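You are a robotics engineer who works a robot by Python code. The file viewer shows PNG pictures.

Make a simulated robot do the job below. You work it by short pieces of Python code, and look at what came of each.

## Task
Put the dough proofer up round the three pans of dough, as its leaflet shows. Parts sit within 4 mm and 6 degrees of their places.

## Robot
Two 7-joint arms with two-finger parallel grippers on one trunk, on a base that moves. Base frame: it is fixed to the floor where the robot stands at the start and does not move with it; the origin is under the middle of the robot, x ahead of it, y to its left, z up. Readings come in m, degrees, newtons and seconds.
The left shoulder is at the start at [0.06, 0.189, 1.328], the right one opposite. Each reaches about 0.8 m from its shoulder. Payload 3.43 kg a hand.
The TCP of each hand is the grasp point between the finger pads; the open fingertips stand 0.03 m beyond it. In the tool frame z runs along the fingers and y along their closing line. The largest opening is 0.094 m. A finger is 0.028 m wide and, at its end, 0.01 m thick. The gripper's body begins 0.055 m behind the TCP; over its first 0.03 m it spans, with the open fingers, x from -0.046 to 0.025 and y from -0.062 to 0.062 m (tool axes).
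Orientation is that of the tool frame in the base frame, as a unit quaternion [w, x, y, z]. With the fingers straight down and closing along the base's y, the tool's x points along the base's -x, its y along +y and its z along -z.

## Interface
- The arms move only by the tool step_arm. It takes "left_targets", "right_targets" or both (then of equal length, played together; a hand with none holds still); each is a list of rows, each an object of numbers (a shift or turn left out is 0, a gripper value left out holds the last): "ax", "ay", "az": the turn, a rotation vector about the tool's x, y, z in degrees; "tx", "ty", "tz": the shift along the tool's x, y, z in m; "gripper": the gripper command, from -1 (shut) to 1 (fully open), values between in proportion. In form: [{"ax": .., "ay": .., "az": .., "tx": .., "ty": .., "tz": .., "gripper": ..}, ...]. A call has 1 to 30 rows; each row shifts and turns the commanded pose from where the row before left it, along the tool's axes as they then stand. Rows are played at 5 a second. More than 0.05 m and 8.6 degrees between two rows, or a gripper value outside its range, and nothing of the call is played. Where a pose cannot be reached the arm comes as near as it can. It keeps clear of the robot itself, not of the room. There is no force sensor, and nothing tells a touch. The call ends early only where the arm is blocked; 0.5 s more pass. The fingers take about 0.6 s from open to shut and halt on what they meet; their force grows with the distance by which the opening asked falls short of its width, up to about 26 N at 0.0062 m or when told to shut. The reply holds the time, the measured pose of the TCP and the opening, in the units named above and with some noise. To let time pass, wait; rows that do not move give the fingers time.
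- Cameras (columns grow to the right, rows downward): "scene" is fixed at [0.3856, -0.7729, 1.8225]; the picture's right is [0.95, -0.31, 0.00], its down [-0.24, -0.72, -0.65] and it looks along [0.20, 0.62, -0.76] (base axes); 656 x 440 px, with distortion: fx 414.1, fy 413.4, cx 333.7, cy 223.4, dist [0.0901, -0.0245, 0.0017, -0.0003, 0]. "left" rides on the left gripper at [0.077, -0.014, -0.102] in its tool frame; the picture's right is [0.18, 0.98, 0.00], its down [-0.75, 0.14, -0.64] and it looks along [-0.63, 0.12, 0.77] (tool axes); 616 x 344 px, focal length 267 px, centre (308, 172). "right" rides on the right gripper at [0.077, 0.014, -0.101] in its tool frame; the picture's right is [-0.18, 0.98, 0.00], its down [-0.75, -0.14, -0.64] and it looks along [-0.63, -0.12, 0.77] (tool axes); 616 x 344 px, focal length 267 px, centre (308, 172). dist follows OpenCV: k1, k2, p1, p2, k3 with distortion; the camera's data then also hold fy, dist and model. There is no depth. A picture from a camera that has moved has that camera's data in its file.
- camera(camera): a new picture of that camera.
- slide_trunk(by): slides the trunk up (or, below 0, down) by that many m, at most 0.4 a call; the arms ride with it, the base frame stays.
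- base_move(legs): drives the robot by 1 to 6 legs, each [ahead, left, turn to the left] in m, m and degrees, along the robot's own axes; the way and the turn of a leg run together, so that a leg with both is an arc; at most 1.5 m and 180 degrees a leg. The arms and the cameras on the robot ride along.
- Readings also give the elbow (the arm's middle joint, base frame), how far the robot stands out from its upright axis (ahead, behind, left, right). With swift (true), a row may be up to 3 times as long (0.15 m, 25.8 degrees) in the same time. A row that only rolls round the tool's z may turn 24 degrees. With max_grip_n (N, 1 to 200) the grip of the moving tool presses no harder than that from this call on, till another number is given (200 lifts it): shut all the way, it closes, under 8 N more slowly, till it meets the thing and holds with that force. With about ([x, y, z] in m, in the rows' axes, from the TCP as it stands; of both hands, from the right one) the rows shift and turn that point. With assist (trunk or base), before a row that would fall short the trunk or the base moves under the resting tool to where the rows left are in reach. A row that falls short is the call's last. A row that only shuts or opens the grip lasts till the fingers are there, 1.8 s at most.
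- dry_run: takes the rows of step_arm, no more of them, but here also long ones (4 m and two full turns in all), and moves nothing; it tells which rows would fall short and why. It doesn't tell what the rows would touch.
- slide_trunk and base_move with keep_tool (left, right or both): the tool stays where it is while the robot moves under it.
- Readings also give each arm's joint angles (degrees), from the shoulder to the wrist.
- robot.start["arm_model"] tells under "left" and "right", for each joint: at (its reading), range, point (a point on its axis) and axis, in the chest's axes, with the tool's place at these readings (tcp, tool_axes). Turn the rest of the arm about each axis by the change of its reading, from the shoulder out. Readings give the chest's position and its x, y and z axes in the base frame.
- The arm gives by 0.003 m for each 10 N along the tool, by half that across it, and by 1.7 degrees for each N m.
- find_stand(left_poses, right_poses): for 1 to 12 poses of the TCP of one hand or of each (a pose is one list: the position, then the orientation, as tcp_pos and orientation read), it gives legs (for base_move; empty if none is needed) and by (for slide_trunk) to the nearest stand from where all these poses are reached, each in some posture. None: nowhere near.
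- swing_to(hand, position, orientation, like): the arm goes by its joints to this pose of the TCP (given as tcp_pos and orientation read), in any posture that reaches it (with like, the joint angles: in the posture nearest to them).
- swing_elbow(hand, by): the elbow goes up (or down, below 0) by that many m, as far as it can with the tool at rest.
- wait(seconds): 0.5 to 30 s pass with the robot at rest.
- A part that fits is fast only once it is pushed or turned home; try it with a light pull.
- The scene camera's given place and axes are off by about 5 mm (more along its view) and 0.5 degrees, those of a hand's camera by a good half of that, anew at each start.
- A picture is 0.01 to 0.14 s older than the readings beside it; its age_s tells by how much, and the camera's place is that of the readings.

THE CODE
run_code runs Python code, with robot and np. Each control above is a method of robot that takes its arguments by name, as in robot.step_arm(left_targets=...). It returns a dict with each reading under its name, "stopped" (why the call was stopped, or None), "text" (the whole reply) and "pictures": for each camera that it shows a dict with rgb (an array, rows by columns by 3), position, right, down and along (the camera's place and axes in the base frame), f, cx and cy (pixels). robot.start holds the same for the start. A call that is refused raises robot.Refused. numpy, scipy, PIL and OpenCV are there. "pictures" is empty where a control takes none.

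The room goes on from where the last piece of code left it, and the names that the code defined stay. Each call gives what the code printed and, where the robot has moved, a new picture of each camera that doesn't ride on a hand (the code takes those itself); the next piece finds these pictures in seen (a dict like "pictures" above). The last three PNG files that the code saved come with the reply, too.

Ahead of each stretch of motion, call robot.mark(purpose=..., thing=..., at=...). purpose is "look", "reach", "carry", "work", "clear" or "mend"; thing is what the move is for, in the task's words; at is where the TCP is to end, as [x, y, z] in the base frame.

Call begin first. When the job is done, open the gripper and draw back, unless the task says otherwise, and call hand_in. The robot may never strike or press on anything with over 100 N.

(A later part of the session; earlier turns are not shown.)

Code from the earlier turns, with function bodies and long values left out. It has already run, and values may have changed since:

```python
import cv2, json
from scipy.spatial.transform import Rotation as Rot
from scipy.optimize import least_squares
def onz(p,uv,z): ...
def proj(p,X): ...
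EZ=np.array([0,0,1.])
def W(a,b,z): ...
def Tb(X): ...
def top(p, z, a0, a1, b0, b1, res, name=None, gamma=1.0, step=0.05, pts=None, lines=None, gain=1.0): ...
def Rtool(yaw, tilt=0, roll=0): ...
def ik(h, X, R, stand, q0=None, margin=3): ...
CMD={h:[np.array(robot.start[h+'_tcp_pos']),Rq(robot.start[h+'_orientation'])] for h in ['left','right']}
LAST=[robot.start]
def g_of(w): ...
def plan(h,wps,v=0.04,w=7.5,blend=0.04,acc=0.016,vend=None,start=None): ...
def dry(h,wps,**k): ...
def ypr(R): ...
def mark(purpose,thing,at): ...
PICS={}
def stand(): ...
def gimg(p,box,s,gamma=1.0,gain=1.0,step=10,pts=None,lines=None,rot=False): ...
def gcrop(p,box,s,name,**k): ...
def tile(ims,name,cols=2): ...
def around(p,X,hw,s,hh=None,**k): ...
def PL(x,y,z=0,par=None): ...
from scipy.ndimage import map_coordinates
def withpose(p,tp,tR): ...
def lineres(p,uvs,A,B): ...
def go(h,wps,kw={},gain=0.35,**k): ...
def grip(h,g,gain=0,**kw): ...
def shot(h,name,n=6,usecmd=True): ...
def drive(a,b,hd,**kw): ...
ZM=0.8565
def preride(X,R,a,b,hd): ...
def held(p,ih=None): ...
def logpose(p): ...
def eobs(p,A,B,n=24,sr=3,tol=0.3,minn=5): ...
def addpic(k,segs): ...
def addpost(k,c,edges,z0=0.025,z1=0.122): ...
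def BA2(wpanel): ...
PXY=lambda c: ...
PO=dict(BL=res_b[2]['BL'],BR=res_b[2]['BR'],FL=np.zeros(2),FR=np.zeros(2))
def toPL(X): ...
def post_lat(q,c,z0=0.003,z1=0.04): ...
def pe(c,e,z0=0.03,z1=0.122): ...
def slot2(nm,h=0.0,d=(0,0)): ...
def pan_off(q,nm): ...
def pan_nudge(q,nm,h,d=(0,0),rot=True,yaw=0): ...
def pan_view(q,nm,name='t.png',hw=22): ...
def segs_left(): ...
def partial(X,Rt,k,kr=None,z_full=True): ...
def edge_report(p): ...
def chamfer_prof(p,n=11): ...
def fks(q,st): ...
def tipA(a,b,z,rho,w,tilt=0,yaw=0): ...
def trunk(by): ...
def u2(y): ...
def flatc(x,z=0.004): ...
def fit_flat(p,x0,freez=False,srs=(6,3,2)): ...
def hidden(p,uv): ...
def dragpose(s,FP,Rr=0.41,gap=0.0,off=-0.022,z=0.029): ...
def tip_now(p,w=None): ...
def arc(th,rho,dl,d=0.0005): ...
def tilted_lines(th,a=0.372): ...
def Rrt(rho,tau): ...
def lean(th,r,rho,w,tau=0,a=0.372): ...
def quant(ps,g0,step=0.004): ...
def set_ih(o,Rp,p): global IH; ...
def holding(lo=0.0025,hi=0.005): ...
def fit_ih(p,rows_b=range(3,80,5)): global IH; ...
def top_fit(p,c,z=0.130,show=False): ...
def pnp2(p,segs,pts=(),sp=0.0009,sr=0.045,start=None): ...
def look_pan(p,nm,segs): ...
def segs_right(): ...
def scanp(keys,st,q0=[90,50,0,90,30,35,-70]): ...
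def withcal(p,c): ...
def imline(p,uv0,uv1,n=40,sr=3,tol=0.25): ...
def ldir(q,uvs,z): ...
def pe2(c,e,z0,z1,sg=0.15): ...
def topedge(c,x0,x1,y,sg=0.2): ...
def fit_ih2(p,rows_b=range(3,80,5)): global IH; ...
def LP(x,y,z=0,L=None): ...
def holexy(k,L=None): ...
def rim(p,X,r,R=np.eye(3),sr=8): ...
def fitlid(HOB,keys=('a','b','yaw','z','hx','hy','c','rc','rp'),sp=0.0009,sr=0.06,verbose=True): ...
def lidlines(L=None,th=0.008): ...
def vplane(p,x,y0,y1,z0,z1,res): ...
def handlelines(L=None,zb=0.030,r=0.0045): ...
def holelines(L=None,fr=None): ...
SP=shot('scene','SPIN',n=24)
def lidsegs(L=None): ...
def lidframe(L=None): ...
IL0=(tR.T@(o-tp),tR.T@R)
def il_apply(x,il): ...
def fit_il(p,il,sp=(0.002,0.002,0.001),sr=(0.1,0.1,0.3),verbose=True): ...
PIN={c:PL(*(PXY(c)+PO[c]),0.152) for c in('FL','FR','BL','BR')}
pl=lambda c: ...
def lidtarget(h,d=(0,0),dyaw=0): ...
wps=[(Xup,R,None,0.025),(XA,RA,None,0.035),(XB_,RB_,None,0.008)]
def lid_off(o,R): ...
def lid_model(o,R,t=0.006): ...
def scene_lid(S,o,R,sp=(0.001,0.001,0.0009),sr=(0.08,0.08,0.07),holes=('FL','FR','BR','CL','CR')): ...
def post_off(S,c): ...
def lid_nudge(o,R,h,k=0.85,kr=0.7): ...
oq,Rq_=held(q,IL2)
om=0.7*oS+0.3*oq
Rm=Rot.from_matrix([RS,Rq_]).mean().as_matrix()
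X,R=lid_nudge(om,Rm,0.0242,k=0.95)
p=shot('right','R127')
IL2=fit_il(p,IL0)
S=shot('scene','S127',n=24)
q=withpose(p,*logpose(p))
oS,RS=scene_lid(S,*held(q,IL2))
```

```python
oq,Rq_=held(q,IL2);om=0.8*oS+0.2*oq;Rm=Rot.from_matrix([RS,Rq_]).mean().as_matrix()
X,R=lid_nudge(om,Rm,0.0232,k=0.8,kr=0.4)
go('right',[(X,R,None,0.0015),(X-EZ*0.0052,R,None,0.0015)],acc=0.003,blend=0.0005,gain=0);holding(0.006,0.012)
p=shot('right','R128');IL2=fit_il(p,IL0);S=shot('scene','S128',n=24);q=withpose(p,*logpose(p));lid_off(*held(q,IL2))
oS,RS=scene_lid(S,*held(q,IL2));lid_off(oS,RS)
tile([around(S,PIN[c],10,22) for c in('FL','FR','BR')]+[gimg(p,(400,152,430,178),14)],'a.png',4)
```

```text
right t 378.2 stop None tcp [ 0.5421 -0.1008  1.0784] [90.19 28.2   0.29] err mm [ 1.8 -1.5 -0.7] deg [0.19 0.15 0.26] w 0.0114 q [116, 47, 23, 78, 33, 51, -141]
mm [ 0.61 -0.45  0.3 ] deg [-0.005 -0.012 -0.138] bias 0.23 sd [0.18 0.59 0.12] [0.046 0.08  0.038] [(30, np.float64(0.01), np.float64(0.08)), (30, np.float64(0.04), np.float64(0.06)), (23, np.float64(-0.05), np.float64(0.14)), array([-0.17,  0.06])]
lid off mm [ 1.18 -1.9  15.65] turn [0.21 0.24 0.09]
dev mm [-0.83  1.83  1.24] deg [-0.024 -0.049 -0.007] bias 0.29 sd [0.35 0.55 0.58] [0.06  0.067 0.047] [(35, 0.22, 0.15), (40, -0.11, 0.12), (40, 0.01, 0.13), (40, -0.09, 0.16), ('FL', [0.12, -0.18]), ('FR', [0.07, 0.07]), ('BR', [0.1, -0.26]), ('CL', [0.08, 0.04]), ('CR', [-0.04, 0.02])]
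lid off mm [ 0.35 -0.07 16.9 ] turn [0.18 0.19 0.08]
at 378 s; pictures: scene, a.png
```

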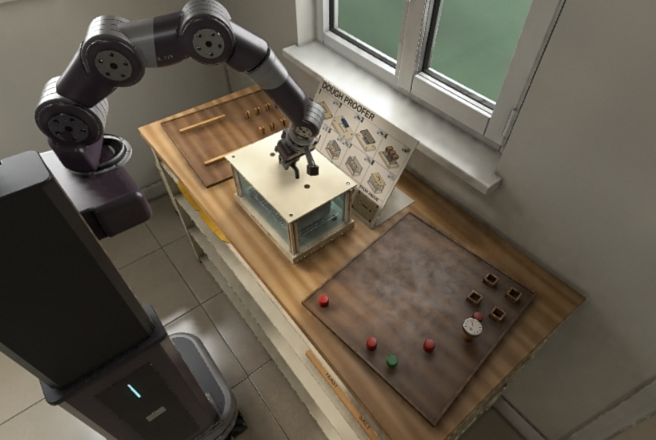

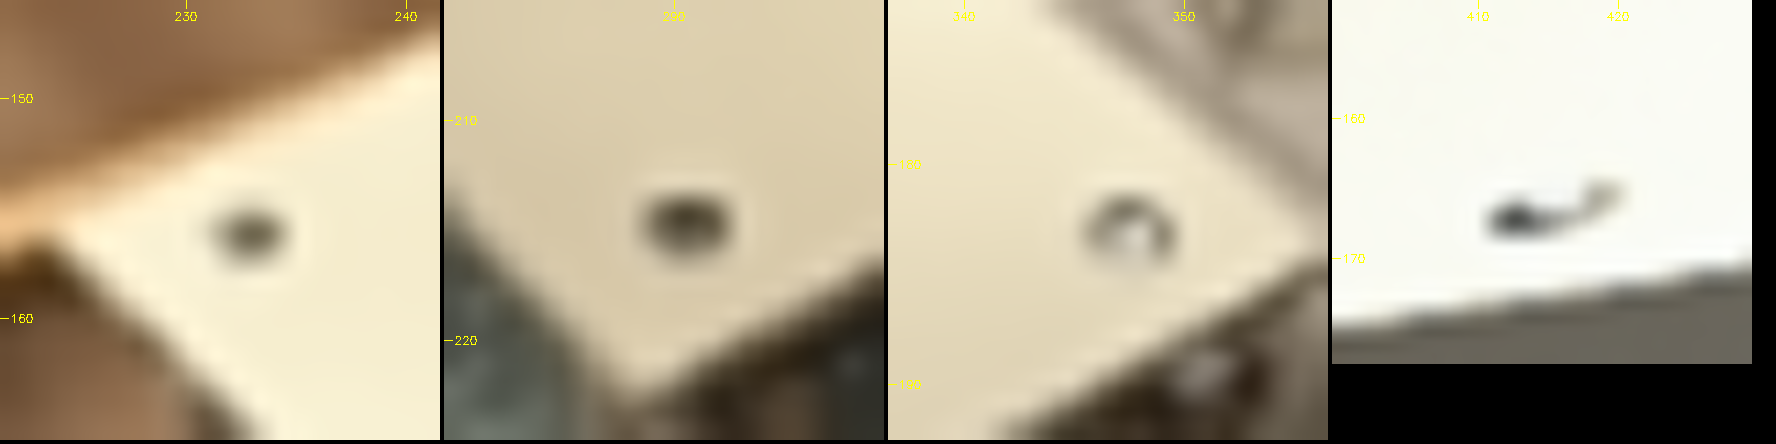

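```python
X,R=CMD['right']
go('right',[(X-EZ*0.0178,R,None,0.004)],acc=0.003,gain=0);holding(0.006,0.012)
p=shot('right','R129');IL2=fit_il(p,IL0);S=shot('scene','S129',n=24);q=withpose(p,*logpose(p));lid_off(*held(q,IL2))
oS,RS=scene_lid(S,*held(q,IL2),holes=('CL','CR'));lid_off(oS,RS)
tile([around(S,PIN[c],12,18) for c in('FL','FR','BR')]+[gimg(p,(400,155,430,190),12)],'a.png',4)
gcrop(S,(290,230,550,420),6,'b.png')
```

```text
right t 379.6 stop None tcp [ 0.5416 -0.0994  1.0632] [90.31 27.98  0.1 ] err mm [ 1.3 -0.1  1.8] deg [-0.03 -0.02  0.29] w 0.0114 q [116, 49, 23, 76, 34, 50, -142]
mm [ 0.33 -0.45  0.25] deg [-0.032 -0.04  -0.119] bias 0.26 sd [0.19 0.6  0.19] [0.063 0.084 0.041] [(30, np.float64(0.0), np.float64(0.11)), (30, np.float64(-0.01), np.float64(0.04)), (28, np.float64(-0.0), np.float64(0.11))]
lid off mm [ 0.49 -0.72  0.33] turn [-0.04  0.04  0.14]
dev mm [-0.54  1.06  0.47] deg [ 0.012 -0.057 -0.119] bias 0.25 sd [0.4  0.61 0.64] [0.066 0.07  0.051] [(40, 0.16, 0.17), (40, -0.09, 0.1), (40, -0.08, 0.1), (39, 0.03, 0.09), ('CL', [0.14, -0.03]), ('CR', [0.01, -0.18])]
lid off mm [-0.05  0.35  0.81] turn [-0.03 -0.02  0.02]
at 380 s; pictures: scene, a.png, b.png
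```

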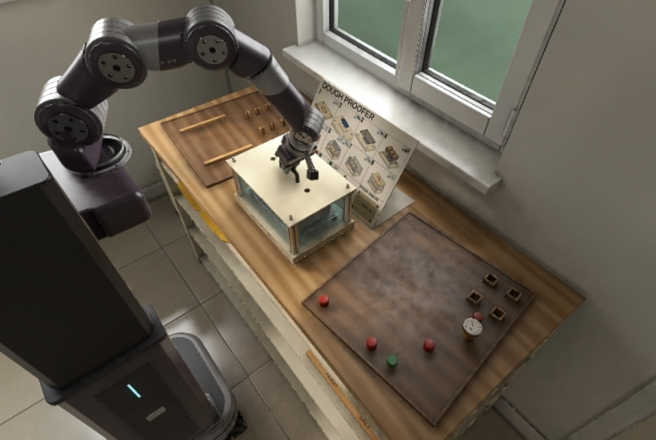

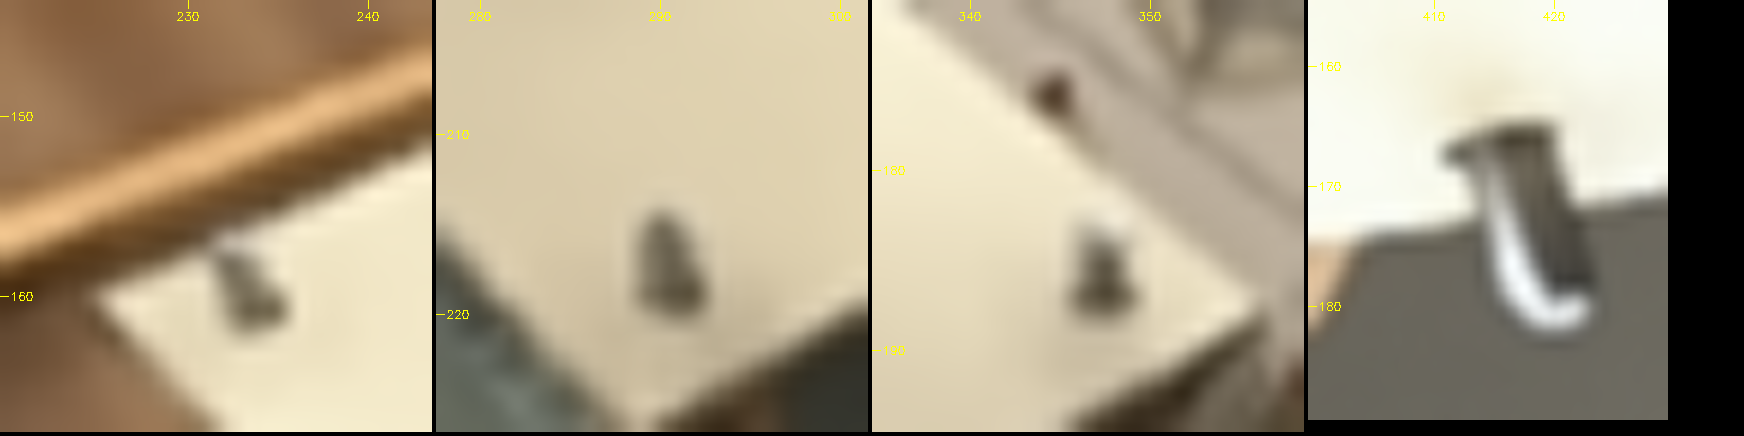

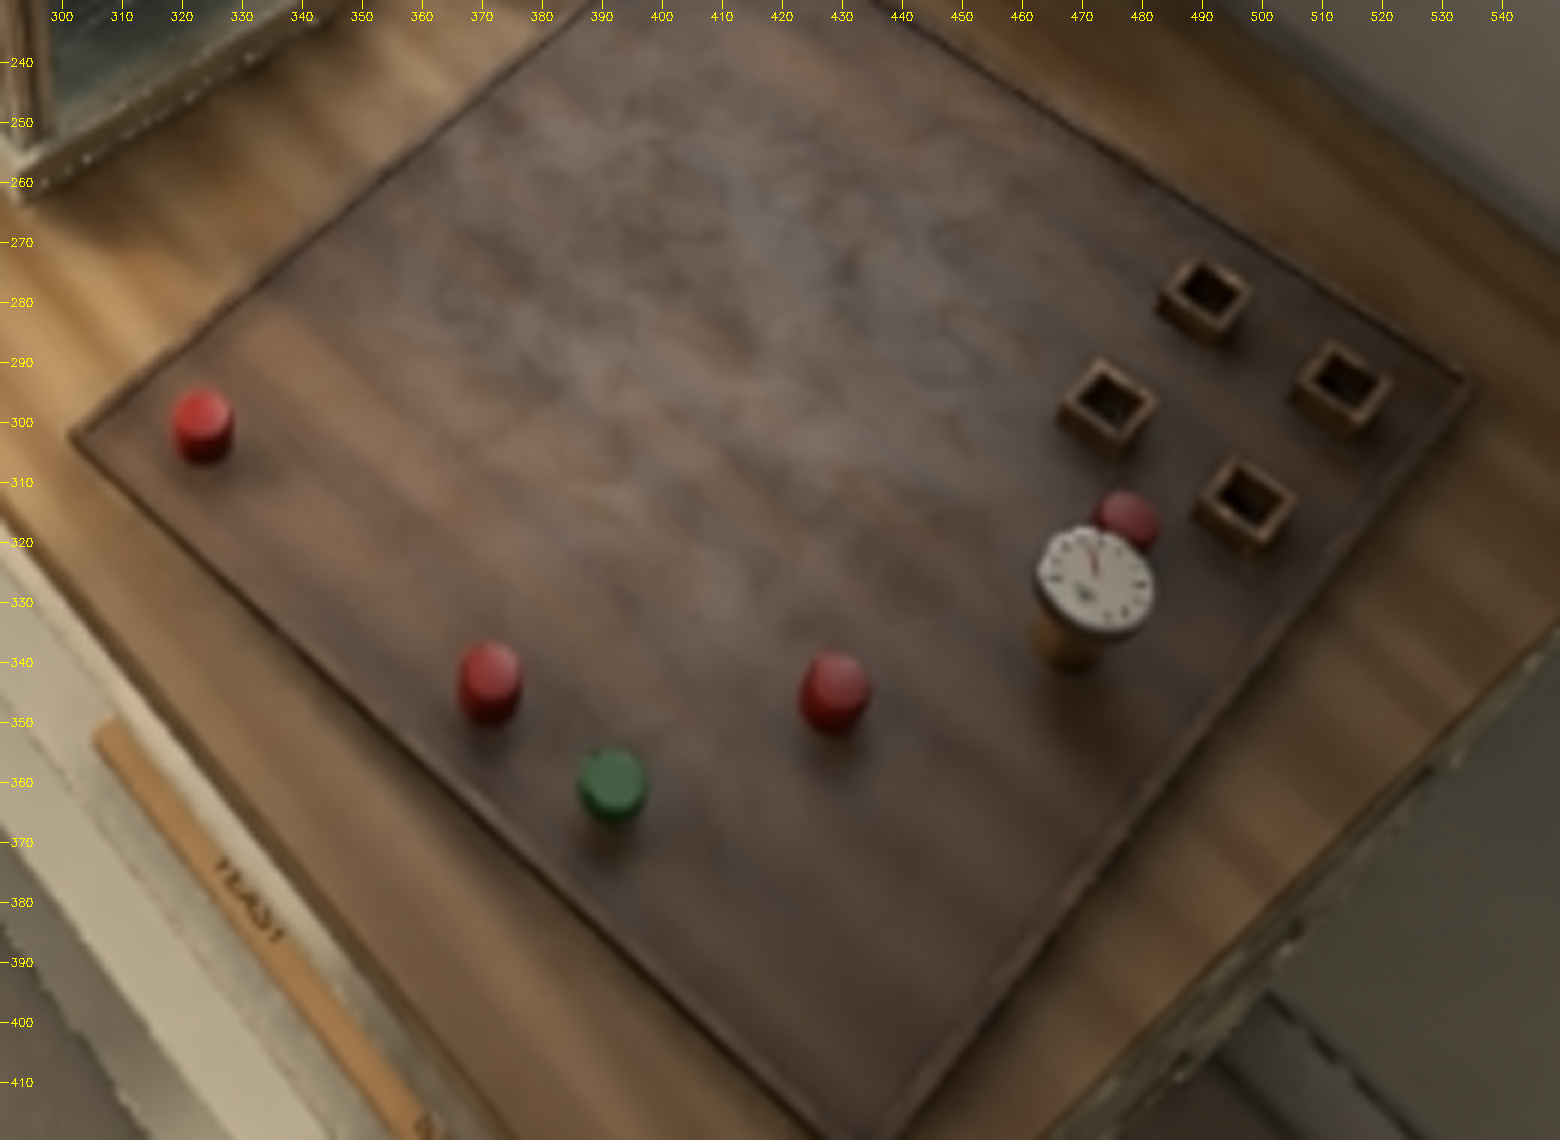

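```python
S=PICS['S129']
IT={'C1':(323.3,298.5,0.875),'C2':(371.5,341,0.875),'C3':(429,343,0.875),'C4':(477.5,316,0.875),'G':(392,359.5,0.88),'T':(472,326,0.925)}
ITX={k:onz(S,v[:2],v[2]) for k,v in IT.items()}
for k in ITX: print(k,Tb(ITX[k]))
for k,X in ITX.items():
    L=[]
    for n,p in PICS.items():
        if p['cam']=='scene' or 'tp' not in p: continue
        d=X-p['position'];u=proj(p,X)[0]
        if d@p['along']>0.02 and 8<u[0]<608 and 8<u[1]<200: L.append((round(float(np.linalg.norm(d)),2),n,u.round(0).tolist()))
    print(k,sorted(L)[:7])
```

```text
C1 [ 0.42   -0.4049  0.875 ]
C2 [ 0.4405 -0.5693  0.875 ]
C3 [ 0.5459 -0.6576  0.875 ]
C4 [ 0.695  -0.6826  0.875 ]
G [ 0.4458 -0.6336  0.88  ]
T [ 0.6321 -0.7005  0.925 ]
C1 [(0.31, 'R57', [97.0, 50.0]), (0.32, 'R56', [108.0, 43.0]), (0.33, 'R54', [113.0, 39.0]), (0.33, 'R55', [112.0, 39.0]), (0.57, 'R0', [450.0, 137.0])]
C2 [(0.58, 'R0', [373.0, 179.0])]
C3 [(0.17, 'R3', [414.0, 190.0]), (0.17, 'R31', [205.0, 107.0]), (0.17, 'R4', [414.0, 190.0]), (0.23, 'R28', [39.0, 132.0]), (0.25, 'R2', [379.0, 120.0]), (0.36, 'R24', [51.0, 114.0]), (0.54, 'R55', [10.0, 173.0])]
C4 [(0.33, 'R9', [24.0, 22.0]), (0.47, 'R59', [333.0, 69.0]), (0.58, 'R104', [14.0, 172.0]), (0.63, 'R103', [46.0, 109.0]), (0.64, 'R101', [48.0, 104.0]), (0.64, 'R102', [48.0, 104.0]), (0.64, 'R78', [51.0, 100.0])]
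G [(0.6, 'R0', [347.0, 194.0])]
T [(0.4, 'R59', [317.0, 43.0])]
at 380 s; pictures: none, as the robot has not moved
```

```python
print(list(PICS.keys())[:40])
ims=[around(PICS['R57'],ITX['C1'],25,9),around(PICS['R31'],ITX['C3'],38,6),around(PICS['R2'],ITX['C3'],25,9),around(PICS['R59'],ITX['T']-EZ*0.03,38,6),
 around(PICS['R0'],ITX['G'],25,9),around(PICS['R9'],ITX['C4'],25,9),around(PICS['R28'],ITX['C3'],38,6),around(PICS['R24'],ITX['C3'],38,6)]
tile(ims,'a.png',4)
tile([around(S,ITX[k],14,16) for k in ITX],'b.png',3)
```

```text
['S0', 'L0', 'R0', 'L1', 'S1', 'R1', 'L2', 'S2', 'R2', 'R3', 'R4', 'R5', 'S3', 'R6', 'R7', 'R8', 'R9', 'S4', 'R10', 'R11', 'R12', 'R13', 'S5', 'R14', 'R15', 'S6', 'R16', 'R17', 'S7', 'R18', 'S8', 'R19', 'S9', 'S10', 'R20', 'R21', 'S11', 'R22', 'S12', 'S13']
at 380 s; pictures: a.png, b.png
```

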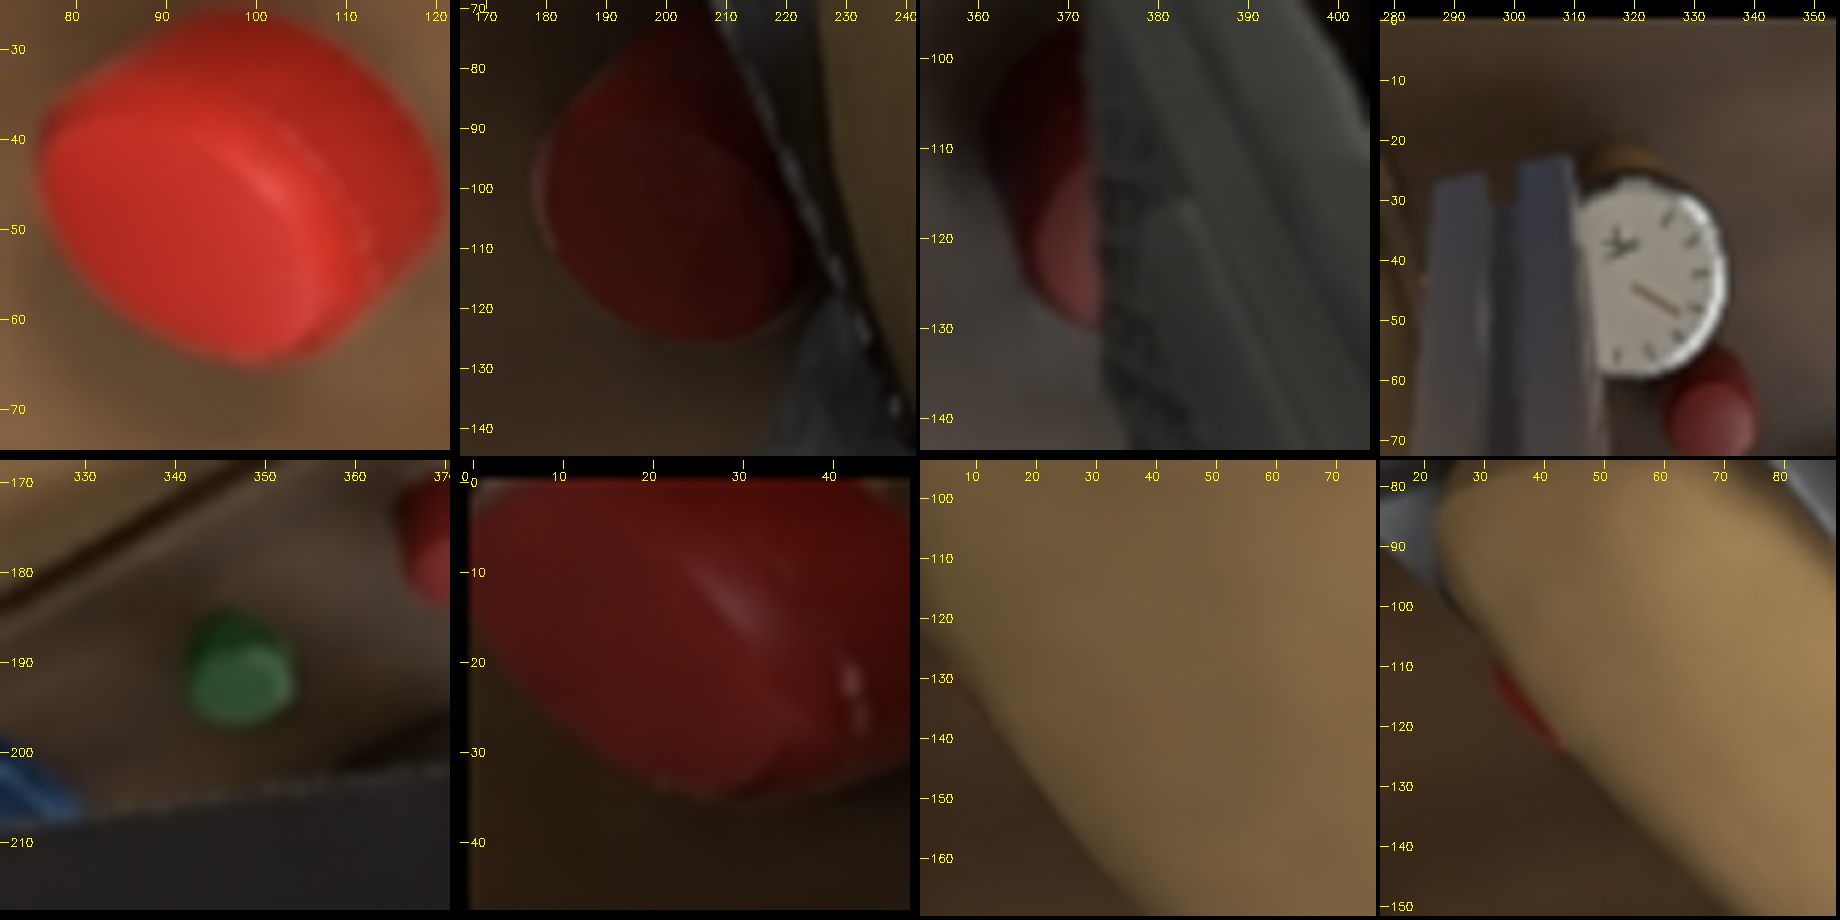

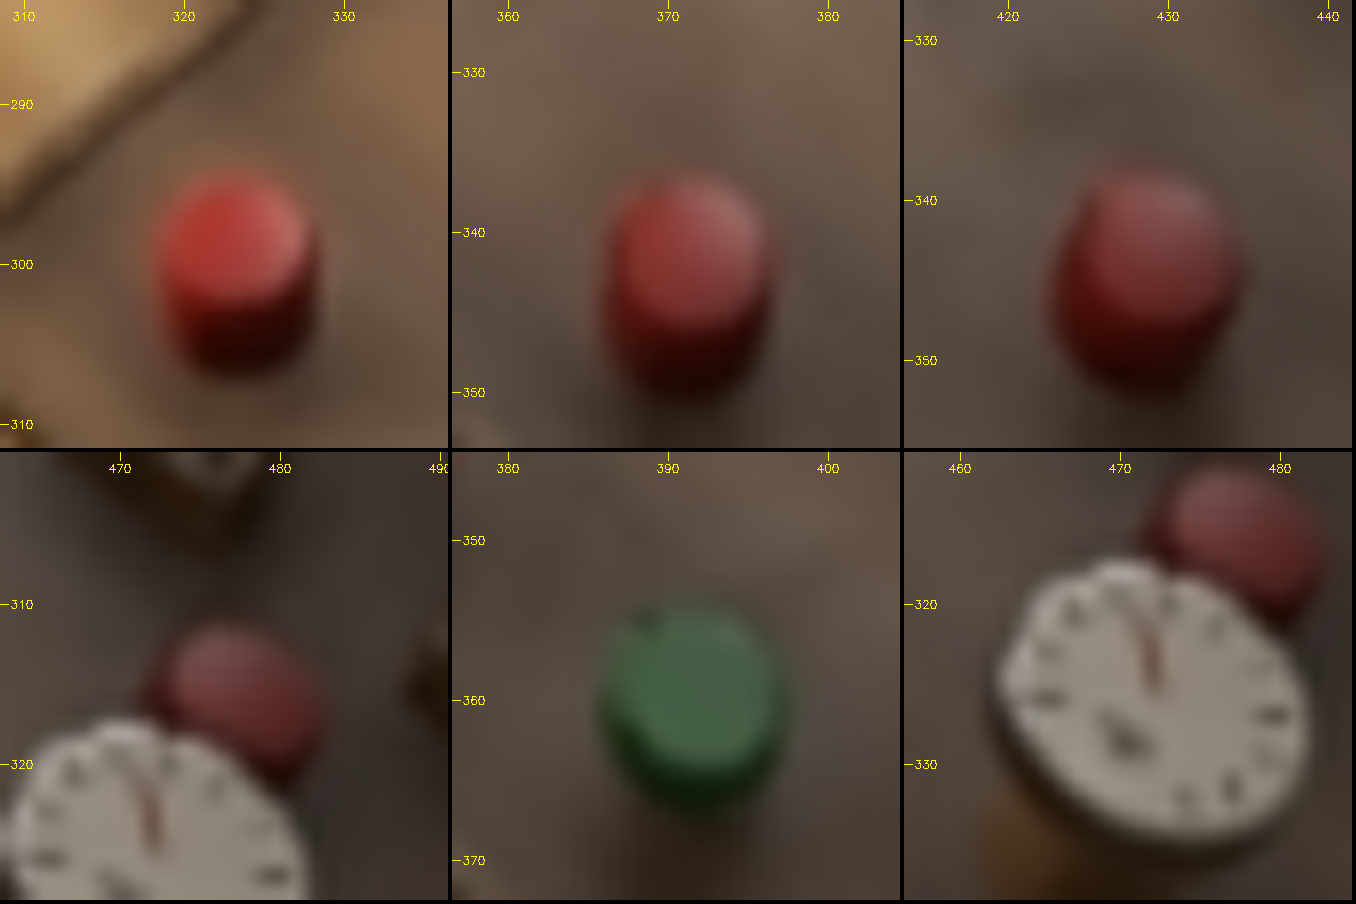

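```python
def redmap(p):
    im=p['rgb'].astype(np.float32);return (im[...,0]-1.0*im[...,1])/(im[...,0]+im[...,1]+12)
def greenmap(p):
    im=p['rgb'].astype(np.float32);return (im[...,1]-im[...,0])/(im[...,0]+im[...,1]+12)
def rev_pts(o,R,prof,n=48):
    t=np.linspace(0,2*np.pi,n,endpoint=False);return np.vstack([o+(np.c_[r*np.cos(t),r*np.sin(t),np.full(n,z)])@R.T for r,z in prof])
def hull_of(p,o,R,prof): return cv2.convexHull(proj(p,rev_pts(o,R,prof)).astype(np.float32))[:,0].astype(float)
def resample(H,n):
    Hc=np.vstack([H,H[:1]]);s=np.r_[0,np.cumsum(np.linalg.norm(np.diff(Hc,axis=0),axis=1))];t=np.linspace(0,s[-1],n,endpoint=False)
    f=lambda t:np.c_[np.interp(t%s[-1],s,Hc[:,0]),np.interp(t%s[-1],s,Hc[:,1])];P=f(t);T=f(t+0.7)-f(t-0.7);T/=np.linalg.norm(T,axis=1)[:,None];N=np.c_[T[:,1],-T[:,0]]
    if ((P-P.mean(0))*N).sum()<0: N=-N
    return P,N
def hulldist(H,U):
    E=np.roll(H,-1,0)-H;N=np.c_[E[:,1],-E[:,0]];N/=np.linalg.norm(N,axis=1)[:,None]+1e-12
    if ((H-H.mean(0))*N).sum()<0: N=-N
    return ((U[:,None,:]-H[None])*N[None]).sum(2).max(1)
def sil_obs(p,H,M,sr,n=48,minc=0.12,ok=None):
    P,N=resample(H,n);out=[];s=np.arange(-sr,sr+0.01,0.1);H_,W_=M.shape
    for a,nr in zip(P,N):
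        pp=a+np.outer(s,nr)
        if pp.min()<1 or pp[:,0].max()>W_-2 or pp[:,1].max()>H_-2 or (ok and not ok(a)): continue
        v=map_coordinates(M,[pp[:,1],pp[:,0]],order=1);hi,lo=v[:6].mean(),v[-6:].mean()
        if hi-lo<minc: continue
        # colour edge: project rgb on the inside-outside difference
        c=np.array([map_coordinates(p['rgb'][...,k].astype(np.float32),[pp[:,1],pp[:,0]],order=1) for k in range(3)]).T
        k0=np.argmax(v<(hi+lo)/2);i0,i1=max(k0-18,0),min(k0+18,len(s)-1);d=c[i0]-c[i1];w=(c[i0:i1+1]-c[i1])@d/(d@d+1e-9);k=i0+np.clip(w,0,1).sum()-0.5
        out.append(a+np.interp(k,np.arange(len(s)),s)*nr)
    return np.array(out)
CAP=dict(r=0.0125,h=0.020,c=0.002)
def capprof(C=None): C=C or CAP;return [(C['r'],0),(C['r'],C['h']-C['c']),(C['r']-0.3*C['c'],C['h']-0.3*C['c']),(C['r']-C['c'],C['h'])]
CX={k:np.r_[ITX[k][:2],ZM] for k in('C1','C2','C3','C4')}
obs=[('C1',n) for n in('S129','R54','R55','R56','R57')]+[('C2','S129'),('C2','R0'),('C3','S129'),('C3','R31'),('C4','S129'),('C4','R59')]
for it,sr in enumerate((4,2.5,2.2)):
    OB=[]
    for k,n in obs:
        p=PICS[n];U=sil_obs(p,hull_of(p,CX[k],np.eye(3),capprof()),redmap(p),sr if n[0]=='R' else min(sr,2.5))
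        if len(U)>6: OB.append((k,p,n,U))
    ks=list(CX)
    def un(x): return {k:np.r_[x[2*i:2*i+2],ZM] for i,k in enumerate(ks)},dict(r=x[8],h=x[9],c=x[10])
    def f(x):
        C,cp=un(x);return np.concatenate([hulldist(hull_of(p,C[k],np.eye(3),capprof(cp)),U+x[11+2*i:13+2*i])/0.3/np.sqrt(len(U)/12) for i,(k,p,n,U) in enumerate(OB)]+[x[11:]/np.repeat([0.3 if n[0]=='S' else 1.0 for k,p,n,U in OB],2),[(x[10]-0.002)/0.002]])
    s=least_squares(f,np.r_[np.concatenate([CX[k][:2] for k in ks]),CAP['r'],CAP['h'],CAP['c'],np.zeros(2*len(OB))],x_scale=np.r_[[0.001]*11,[1]*(2*len(OB))],loss='soft_l1',diff_step=None,jac='3-point') if False else None
    x0=np.r_[np.concatenate([CX[k][:2] for k in ks]),CAP['r'],CAP['h'],CAP['c'],np.zeros(2*len(OB))];sc=np.r_[[0.001]*11,[1]*(2*len(OB))]
    s=least_squares(lambda y:f(x0+(y-1)*sc),np.ones(len(x0)),loss='soft_l1',diff_step=0.02);x=x0+(s.x-1)*sc;CX,CAP=un(x)
print(CAP,{k:Tb(v) for k,v in CX.items()},x[11:].round(1))
tile([around(p,CX[k]+EZ*0.01,25 if n[0]=='R' else 12,9 if n[0]=='R' else 18,lines=[list(rev_pts(CX[k],np.eye(3),[pr],24)) for pr in capprof()[:2]+capprof()[3:]]) for k,p,n,U in OB[:8]],'a.png',4)
top(S,0.875,0.36,0.86,-0.8,-0.35,0.0005,'b.png',gamma=0.7)
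```

```text
{'r': np.float64(0.012738893442706378), 'h': np.float64(0.02430173280556244), 'c': np.float64(0.005765287845278378)} {'C1': array([ 0.4185, -0.407 ,  0.8565]), 'C2': array([ 0.4386, -0.5712,  0.8565]), 'C3': array([ 0.5454, -0.6586,  0.8565]), 'C4': array([ 0.6935, -0.6834,  0.8565])} [-0.   0.2  0.7 -0.4  0.8 -0.2  0.1  0.3 -0.5 -0.2  0.  -0.  -0.1 -0.1 -0.1 -0.2 -0.2  1.2 -0.1 -0.  -0.6  0.6]
at 380 s; pictures: a.png, b.png
```

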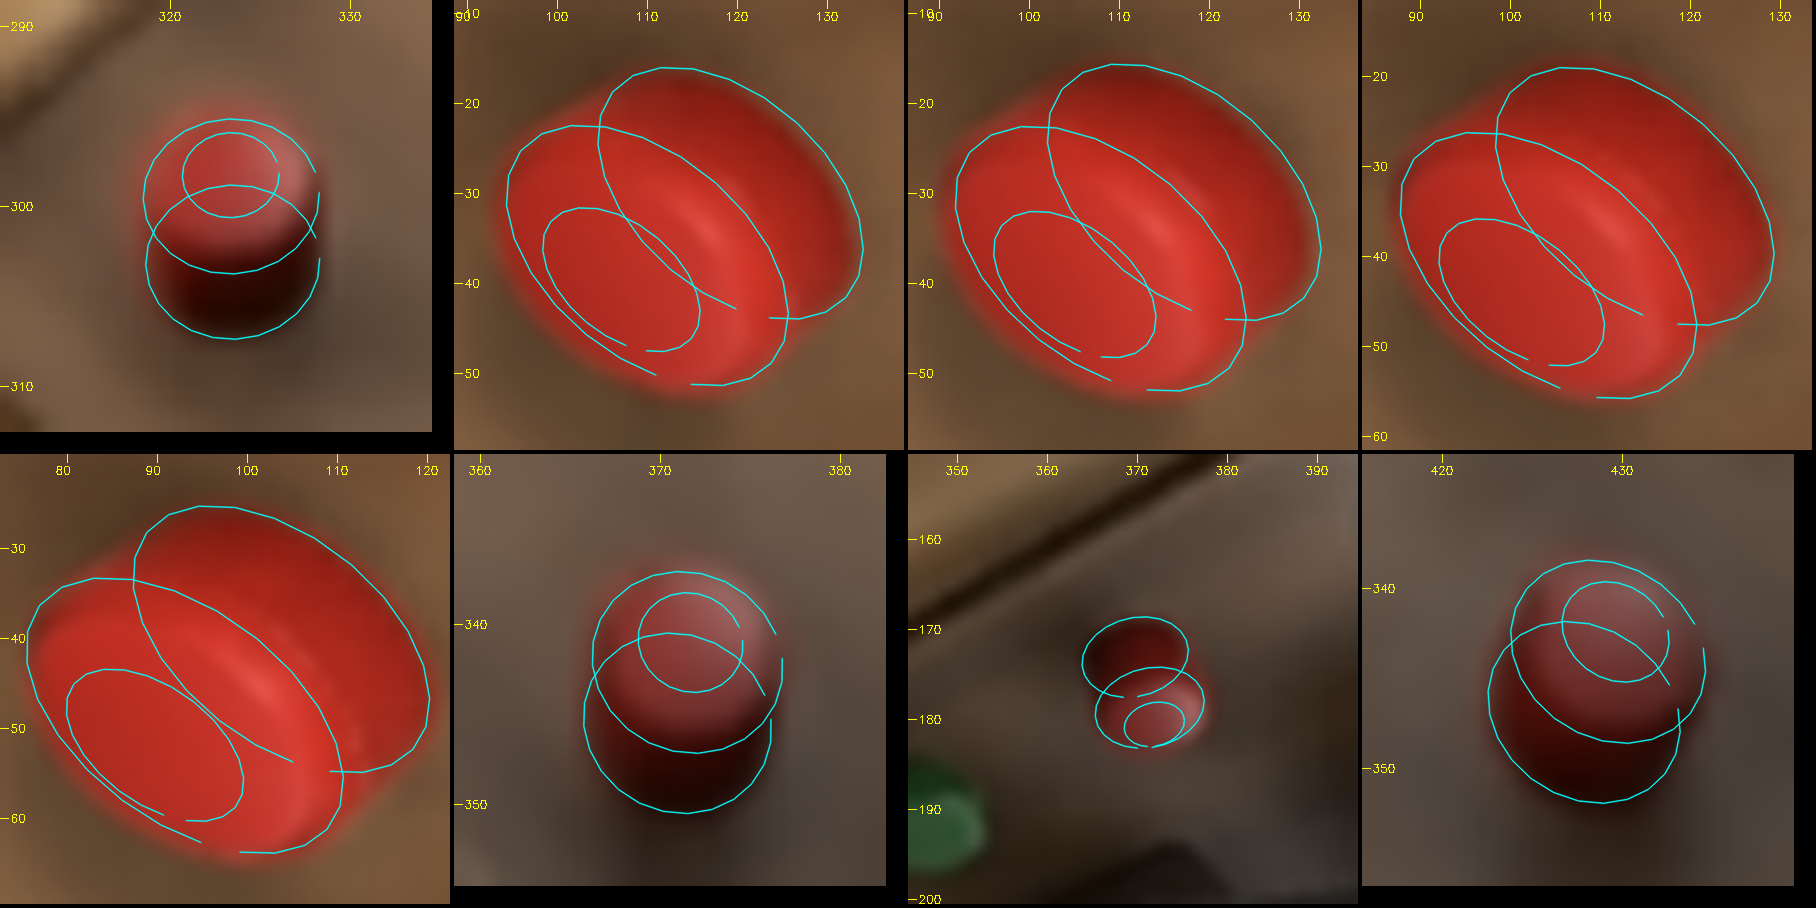

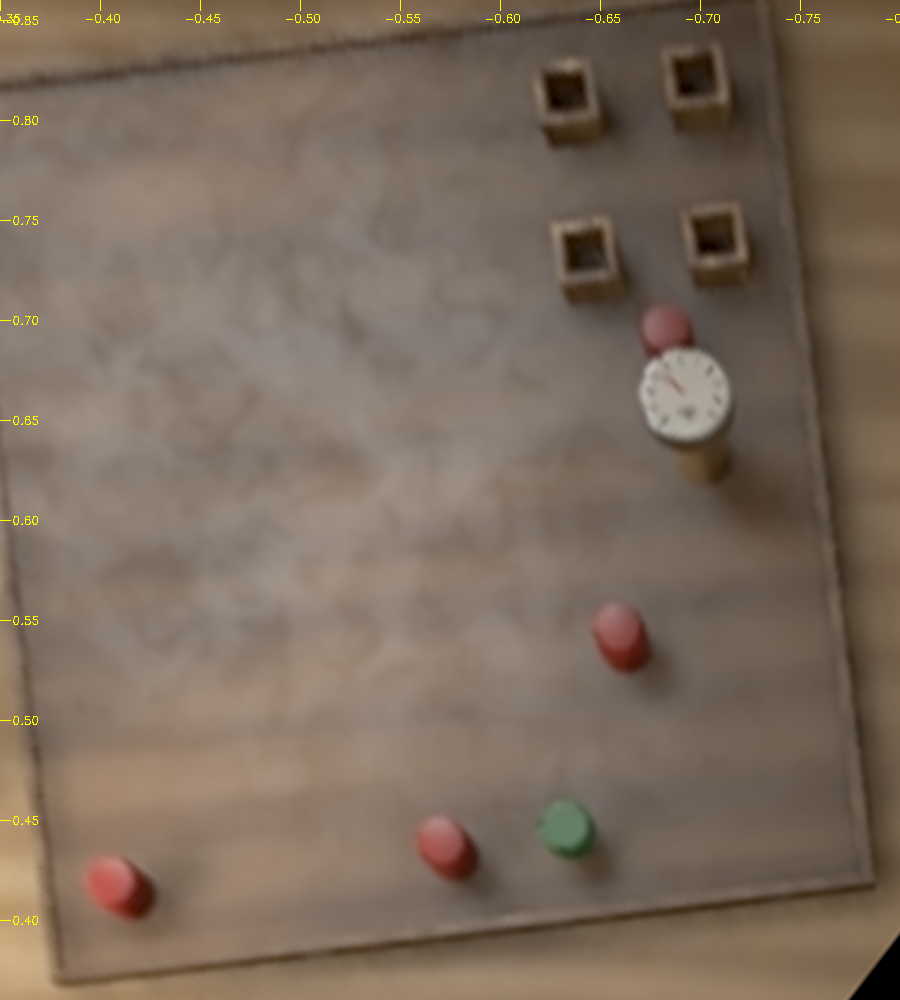

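```python
ZLT=PL(0,0,0.136)[2];print('lid top',ZLT)
print([ (k,v) for k,v in LAST[0].items() if 'out' in k or 'trunk' in k])
tg={'C1':(0.4185,-0.407,0.889),'C2':(0.4386,-0.571,0.889),'C3':(0.545,-0.659,0.889),'C4':(0.6935,-0.683,0.889),'G':(0.446,-0.634,0.895),'T':(0.632,-0.70,0.94),'T+':(0.632,-0.70,1.03),
 'FR':(0.446,-0.235,1.09),'BR':(0.636,-0.234,1.09),'FL':(0.445,0.055,1.09),'BL':(0.635,0.055,1.09),'BL0':(0.635,0.055,1.05),'CR':(0.541,-0.175,1.08),'CL':(0.541,-0.005,1.14)}
for stn in[(0.07,-0.42,90,1.335),(0.07,-0.48,90,1.335),(0.07,-0.54,90,1.335)]:
    print(stn);sh=np.array([stn[0]+0.189,stn[1]+0.06])
    for k,x in tg.items():
        d=np.array(x[:2])-sh;yw=np.degrees(np.arctan2(d[1],d[0]));q0=[min(90-yw,120),60,10,80,0,38,-90]
        print('  ',k,round(float(np.linalg.norm(d)),2),round(yw),*[ (tl,*[np.array(v).astype(int).tolist() for v in ik('right',W(*x),Rtool(yw,tl),stn,q0)]) for tl in(0,15)])
```

```text
lid top 1.018360399623185
[("right joints allow a turn about the tool's z of", [310.0, -30.0]), ('trunk travel left (down, up)', [-0.912, 0.078]), ('stands out', [0.305, 0.244, 0.411, 0.65])]
(0.07, -0.42, 90, 1.335)
   C1 0.17 -16 (0, [106, 58, 49, 105, 0, -31, 1], 0) (15, [105, 57, 60, 102, 0, -54, 1], 0)
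   C2 0.28 -50 (0, [126, 31, 92, 49, 145, -10, -132], 52) (15, [126, 80, 6, 122, 12, -44, 5], 41)
   C3 0.41 -46 (0, [126, 87, -12, 94, -31, 13, 40], 59) (15, [126, 46, 92, 14, 149, -16, -140], 51)
   C4 0.54 -37 (0, [126, 109, -12, 31, -1, 52, 1], 3) (15, [126, 88, 5, 55, -2, 17, 2], 2)
   G 0.33 -56 (0, [126, 34, 92, 36, 150, -20, -132], 90) (15, [126, 32, 92, 49, 62, -15, -42], 76)
   T 0.5 -42 (0, [126, 85, -6, 67, -9, 35, 13], 44) (15, [126, 56, 51, 41, 161, -19, -156], 39)
   T+ 0.5 -42 (0, [126, 71, -8, 79, -8, 38, 13], 44) (15, [126, 68, -12, 98, -28, 13, 34], 39)
   FR 0.22 34 (0, [56, 14, 37, 127, -1, 2, 2], 0) (15, [56, 16, 36, 139, 0, -25, 0], 0)
   BR 0.4 18 (0, [71, 40, 14, 100, 0, 26, 0], 0) (15, [71, 29, 28, 105, -2, 4, 2], 0)
   FL 0.45 66 (0, [24, 49, 9, 87, 0, 35, 0], 0) (15, [24, 41, 15, 98, 0, 11, 0], 0)
   BL 0.56 48 (0, [42, 74, -12, 64, 0, 52, 0], 12) (15, [42, 59, 5, 71, 0, 30, 0], 0)
   BL0 0.56 48 (0, [42, 81, -12, 59, 0, 52, 0], 7) (15, [42, 64, 6, 69, 0, 27, 0], 0)
   CR 0.34 33 (0, [57, 34, 19, 112, 0, 15, 0], 0) (15, [57, 27, 27, 120, 1, -8, 0], 0)
   CL 0.45 52 (0, [38, 43, 7, 89, 0, 41, 0], 0) (15, [38, 35, 13, 101, 0, 17, 0], 0)
(0.07, -0.48, 90, 1.335)
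   C1 0.16 5 (0, [85, 58, 49, 105, 0, -32, 0], 0) (15, [84, 57, 61, 102, 0, -55, 1], 0)
   C2 0.23 -40 (0, [126, 66, 26, 109, 4, -22, 1], 12) (15, [126, 62, 42, 106, 3, -45, 2], 9)
   C3 0.37 -40 (0, [126, 85, -12, 103, -31, 4, 35], 19) (15, [126, 73, 13, 100, 8, -21, -4], 16)
   C4 0.51 -31 (0, [121, 92, 2, 49, 0, 38, 0], 0) (15, [121, 80, 13, 63, -1, 9, 1], 0)
   G 0.28 -49 (0, [126, 30, 92, 48, 151, -11, -139], 50) (15, [126, 77, 8, 121, 12, -42, 4], 40)
   T 0.47 -37 (0, [126, 73, 9, 72, -1, 27, 2], 4) (15, [126, 62, 25, 77, 161, -2, -160], 3)
   T+ 0.47 -37 (0, [126, 58, 9, 81, -1, 32, 2], 4) (15, [126, 58, 2, 101, -8, 5, 9], 3)
   FR 0.26 45 (0, [45, 24, 24, 127, 0, 5, 0], 0) (15, [45, 19, 31, 134, 0, -19, 0], 0)
   BR 0.42 26 (0, [64, 43, 12, 95, 0, 30, 0], 0) (15, [64, 35, 20, 104, -1, 6, 1], 0)
   FL 0.51 69 (0, [21, 60, 3, 71, 0, 46, 0], 0) (15, [21, 50, 10, 85, 0, 20, 0], 0)
   BL 0.61 52 (0, [38, 78, -12, 56, 0, 52, 0], 40) (15, [38, 71, -2, 54, 0, 41, 0], 0)
   BL0 0.61 52 (0, [38, 84, -12, 51, 0, 52, 0], 36) (15, [38, 77, -1, 51, 0, 39, 0], 0)
   CR 0.37 41 (0, [49, 38, 16, 105, 0, 21, 0], 0) (15, [49, 24, 36, 105, 45, 0, -45], 0)
   CL 0.5 56 (0, [34, 53, 3, 75, 0, 49, 0], 0) (15, [34, 43, 9, 89, 0, 24, 0], 0)
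(0.07, -0.54, 90, 1.335)
   C1 0.18 25 (0, [65, 58, 47, 105, 0, -29, 0], 0) (15, [65, 57, 58, 102, 0, -53, 0], 0)
   C2 0.2 -27 (0, [116, 58, 44, 103, 0, -25, 0], 0) (15, [116, 57, 54, 102, 0, -48, 0], 0)
   C3 0.34 -32 (0, [122, 66, 25, 90, 45, 0, -45], 0) (15, [122, 61, 35, 93, 1, -24, 0], 0)
   C4 0.48 -25 (0, [115, 85, 7, 59, 0, 30, 0], 0) (15, [115, 73, 23, 65, -2, 4, 3], 0)
   G 0.24 -39 (0, [126, 65, 27, 109, 4, -20, 0], 10) (15, [126, 60, 42, 106, 3, -43, 1], 7)
   T 0.43 -31 (0, [120, 67, 15, 78, 0, 20, 1], 0) (15, [120, 50, 44, 71, 45, 0, -44], 0)
   T+ 0.43 -31 (0, [120, 53, 14, 88, 0, 25, 1], 0) (15, [120, 49, 14, 102, 45, 0, -45], 0)
   FR 0.31 53 (0, [37, 29, 20, 119, 0, 12, 0], 0) (15, [37, 23, 27, 126, 0, -12, 0], 0)
   BR 0.45 33 (0, [57, 48, 10, 88, 0, 35, 0], 0) (15, [57, 40, 16, 99, 0, 10, 1], 0)
   FL 0.57 71 (0, [19, 75, -12, 63, 0, 52, 0], 16) (15, [19, 61, 4, 69, 0, 31, 0], 0)
   BL 0.65 55 (0, [35, 82, -12, 48, 0, 52, 0], 71) (15, [35, 87, -12, 36, 0, 52, 0], 15)
   BL0 0.65 55 (0, [35, 88, -12, 43, 0, 52, 0], 68) (15, [35, 94, -12, 29, 0, 52, 0], 15)
   CR 0.42 47 (0, [43, 44, 13, 96, 0, 28, 0], 0) (15, [43, 36, 21, 104, -1, 4, 1], 0)
   CL 0.55 59 (0, [31, 66, -12, 72, 0, 52, 0], 18) (15, [31, 52, 4, 75, 0, 33, 0], 0)
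at 380 s; pictures: none, as the robot has not moved
```

```python
STA=(0.06,-0.37,90)
RC1=Rtool(15,0);XC1=CX['C1']+EZ*0.033
Xp,Rp=preride(XC1+EZ*0.21,RC1,*STA);print(Tb(Xp),ypr(Rp))
X,R=CMD['right'];g42=g_of(0.042)
Xm=X+EZ*0.06+(Xp-X)*[0.3,0.3,0]
wps=[(X+EZ*0.035,R,None,0.02),(Xm,Rtool(65,0),g42,0.04),(Xp,Rp,None,0.04)]
dry('right',wps,blend=[0.02,0.04],w=8)
st=tuple(stand())+(LAST[0]['chest position'][2],);q0=LAST[0]['right_joint angles']
for P_,R_,g in plan('right',wps,blend=[0.02,0.04],w=8): q0=ik('right',P_,R_,st,q0)[0];print(Tb(P_).round(3),ypr(R_).round(0),q0)
```

```text
[ 0.3038 -0.0938  1.0995] [15.2 -0.   0. ]
15 rows; every row is in reach
[ 0.54  -0.099  1.071] [90. 28.  0.] [ 116.   48.   23.   77.   33.   50. -141.]
[ 0.539 -0.099  1.09 ] [90. 28.  0.] [ 116.   46.   23.   79.   32.   51. -140.]
[ 0.531 -0.099  1.1  ] [86. 24.  1.] [ 115.   41.   24.   83.   31.   47. -136.]
[ 0.517 -0.099  1.105] [81. 19.  2.] [ 114.   36.   25.   89.   28.   40. -128.]
[ 0.503 -0.098  1.11 ] [76. 13.  2.] [ 112.   32.   26.   95.   23.   34. -118.]
[ 0.488 -0.098  1.115] [71.  7.  1.] [ 110.   28.   26.  100.   16.   28. -105.]
[ 0.472 -0.098  1.119] [66.  2.  1.] [108.  25.  27. 105.   6.  24. -89.]
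[ 0.449 -0.097  1.119] [59.  0.  0.] [107.  22.  28. 109.  -0.  21. -76.]
[ 0.424 -0.097  1.115] [51. -0.  0.] [109.  19.  30. 114.  -0.  17. -70.]
[ 0.399 -0.096  1.112] [44. -0.  0.] [110.  16.  32. 118.  -0.  13. -63.]
[ 0.374 -0.095  1.109] [36. -0.  0.] [112.  14.  34. 122.  -1.  10. -57.]
[ 0.349 -0.095  1.105] [29. -0.  0.] [114.  12.  36. 126.  -1.   6. -52.]
[ 0.325 -0.094  1.102] [22. -0.  0.] [116.   9.  39. 129.  -2.   3. -46.]
[ 0.31  -0.094  1.1  ] [17. -0.  0.] [118.   6.  44. 129.  -4.   2. -41.]
[ 0.304 -0.094  1.1  ] [15. -0.  0.] [119.   4.  46. 129.  -5.   1. -39.]
at 380 s; pictures: scene
```

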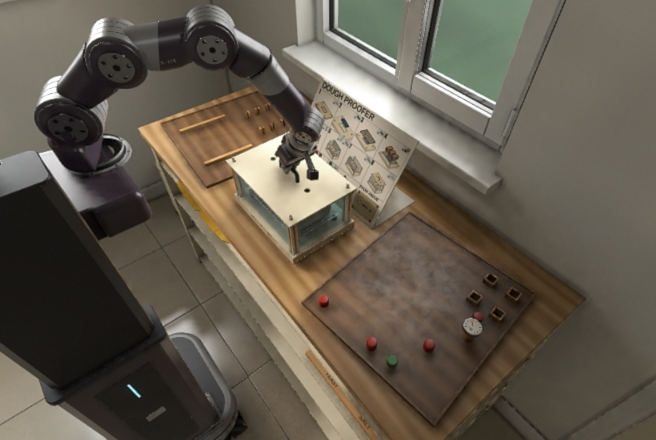

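```python
Xp,Rp=preride(XC1+EZ*0.24,RC1,*STA)
wps=[(X+EZ*0.035,R,None,0.02),(Xm,Rtool(65,0),g42,0.04),(Xp,Rp,None,0.04)]
mark('clear','lid',Xp)
grip('right',g_of(0.03))
go('right',wps,blend=[0.02,0.04],w=8)
shot('scene','S130',n=16)
mark('reach','red cap',XC1)
drive(*STA)
wps=[(XC1+EZ*0.05,RC1,None,0.035),(XC1,RC1,None,0.015)]
dry('right',wps,blend=0.02)
gcrop(PICS['S130'],(215,115,370,270),7,'a.png')
```

```text
right t 380.2 stop None tcp [ 0.5419 -0.0993  1.0626] [90.3  28.06  0.11] err mm [ 1.6 -0.   1.3] deg [ 0.04 -0.01  0.29] w 0.0294 q [116, 49, 23, 76, 34, 50, -142]
right t 384.3 stop None tcp [ 0.305  -0.0948  1.1299] [15.07  0.2  -0.12] err mm [ 1.3 -1.   0.4] deg [-0.06 -0.22 -0.13] w 0.0411 q [119, 1, 37, 135, 0, 7, -44]
drive stop None False stand [ 0.058 -0.373 90.   ] chest [ 0.0587 -0.371   1.3368] turn [-0.12 -0.04]
left t 387.0 stop None tcp [-0.3018 -0.103   1.1298] [109.86  10.13  -0.08] err mm [-2.3 -1.3 -0. ] deg [ 0.14 -0.03  0.07] w 0.0198 q [43, -8, 55, 115, 23, 10, -45]
right t 387.0 stop None tcp [ 0.4189 -0.4079  1.1294] [15.06  0.18 -0.09] err mm [ 0.4 -1.1 -0.4] deg [-0.04 -0.19 -0.07] w 0.0411 q [119, 1, 37, 135, 0, 7, -44]
11 rows; every row is in reach
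at 387 s; pictures: scene, a.png
```

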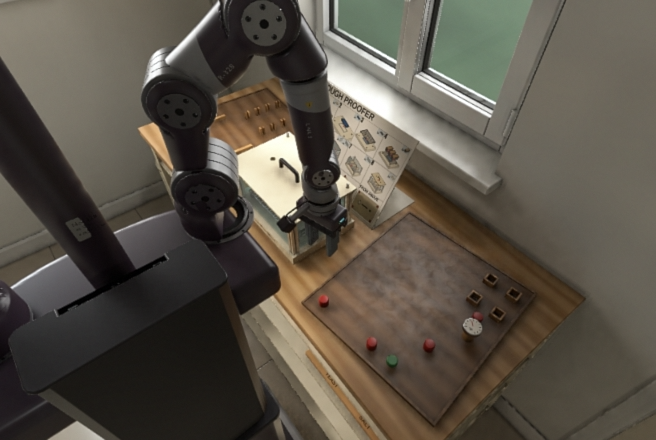

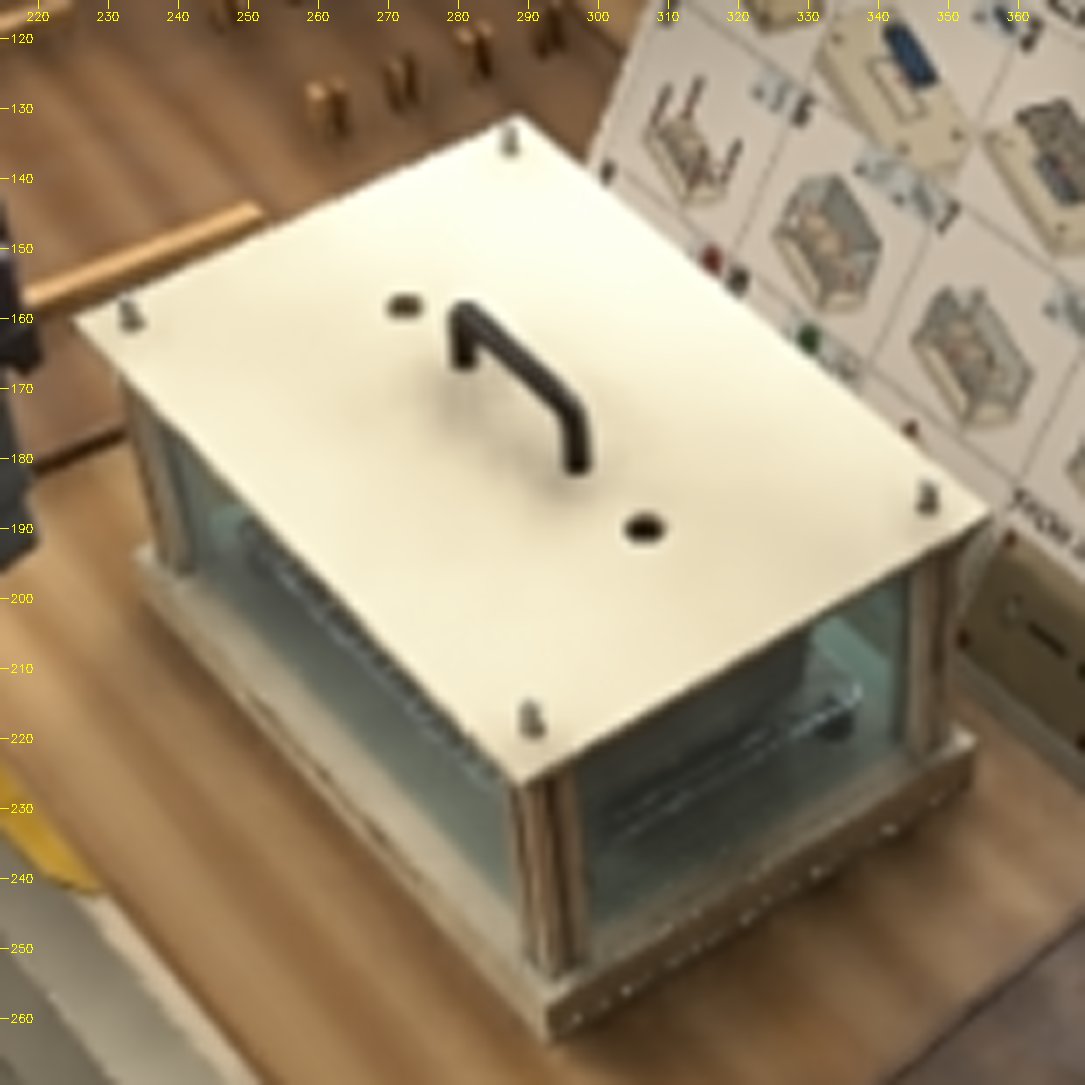

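```python
p0=shot('right','R131');gcrop(p0,(0,0,616,260),3,'b.png',gamma=0.8)
go('right',wps,blend=0.02)
p=shot('right','R132');q=withpose(p,*logpose(p))
caplines=lambda o,R=np.eye(3):[list(rev_pts(o,R,[pr],24))+[rev_pts(o,R,[pr],24)[0]] for pr in capprof()[:2]+capprof()[3:]]
tile([gimg(q,(235,70,365,175),7,gamma=0.8),gimg(q,(235,70,365,175),7,gamma=0.8,lines=caplines(CX['C1']))],'a.png')
```

```text
right t 389.6 stop None tcp [ 0.4178 -0.4064  0.8891] [15.07  0.1  -0.07] err mm [-0.7  0.7 -0.4] deg [-0.04 -0.11  0.07] w 0.0411 q [119, 52, 54, 97, 0, -23, -44]
at 390 s; pictures: scene, b.png, a.png
```

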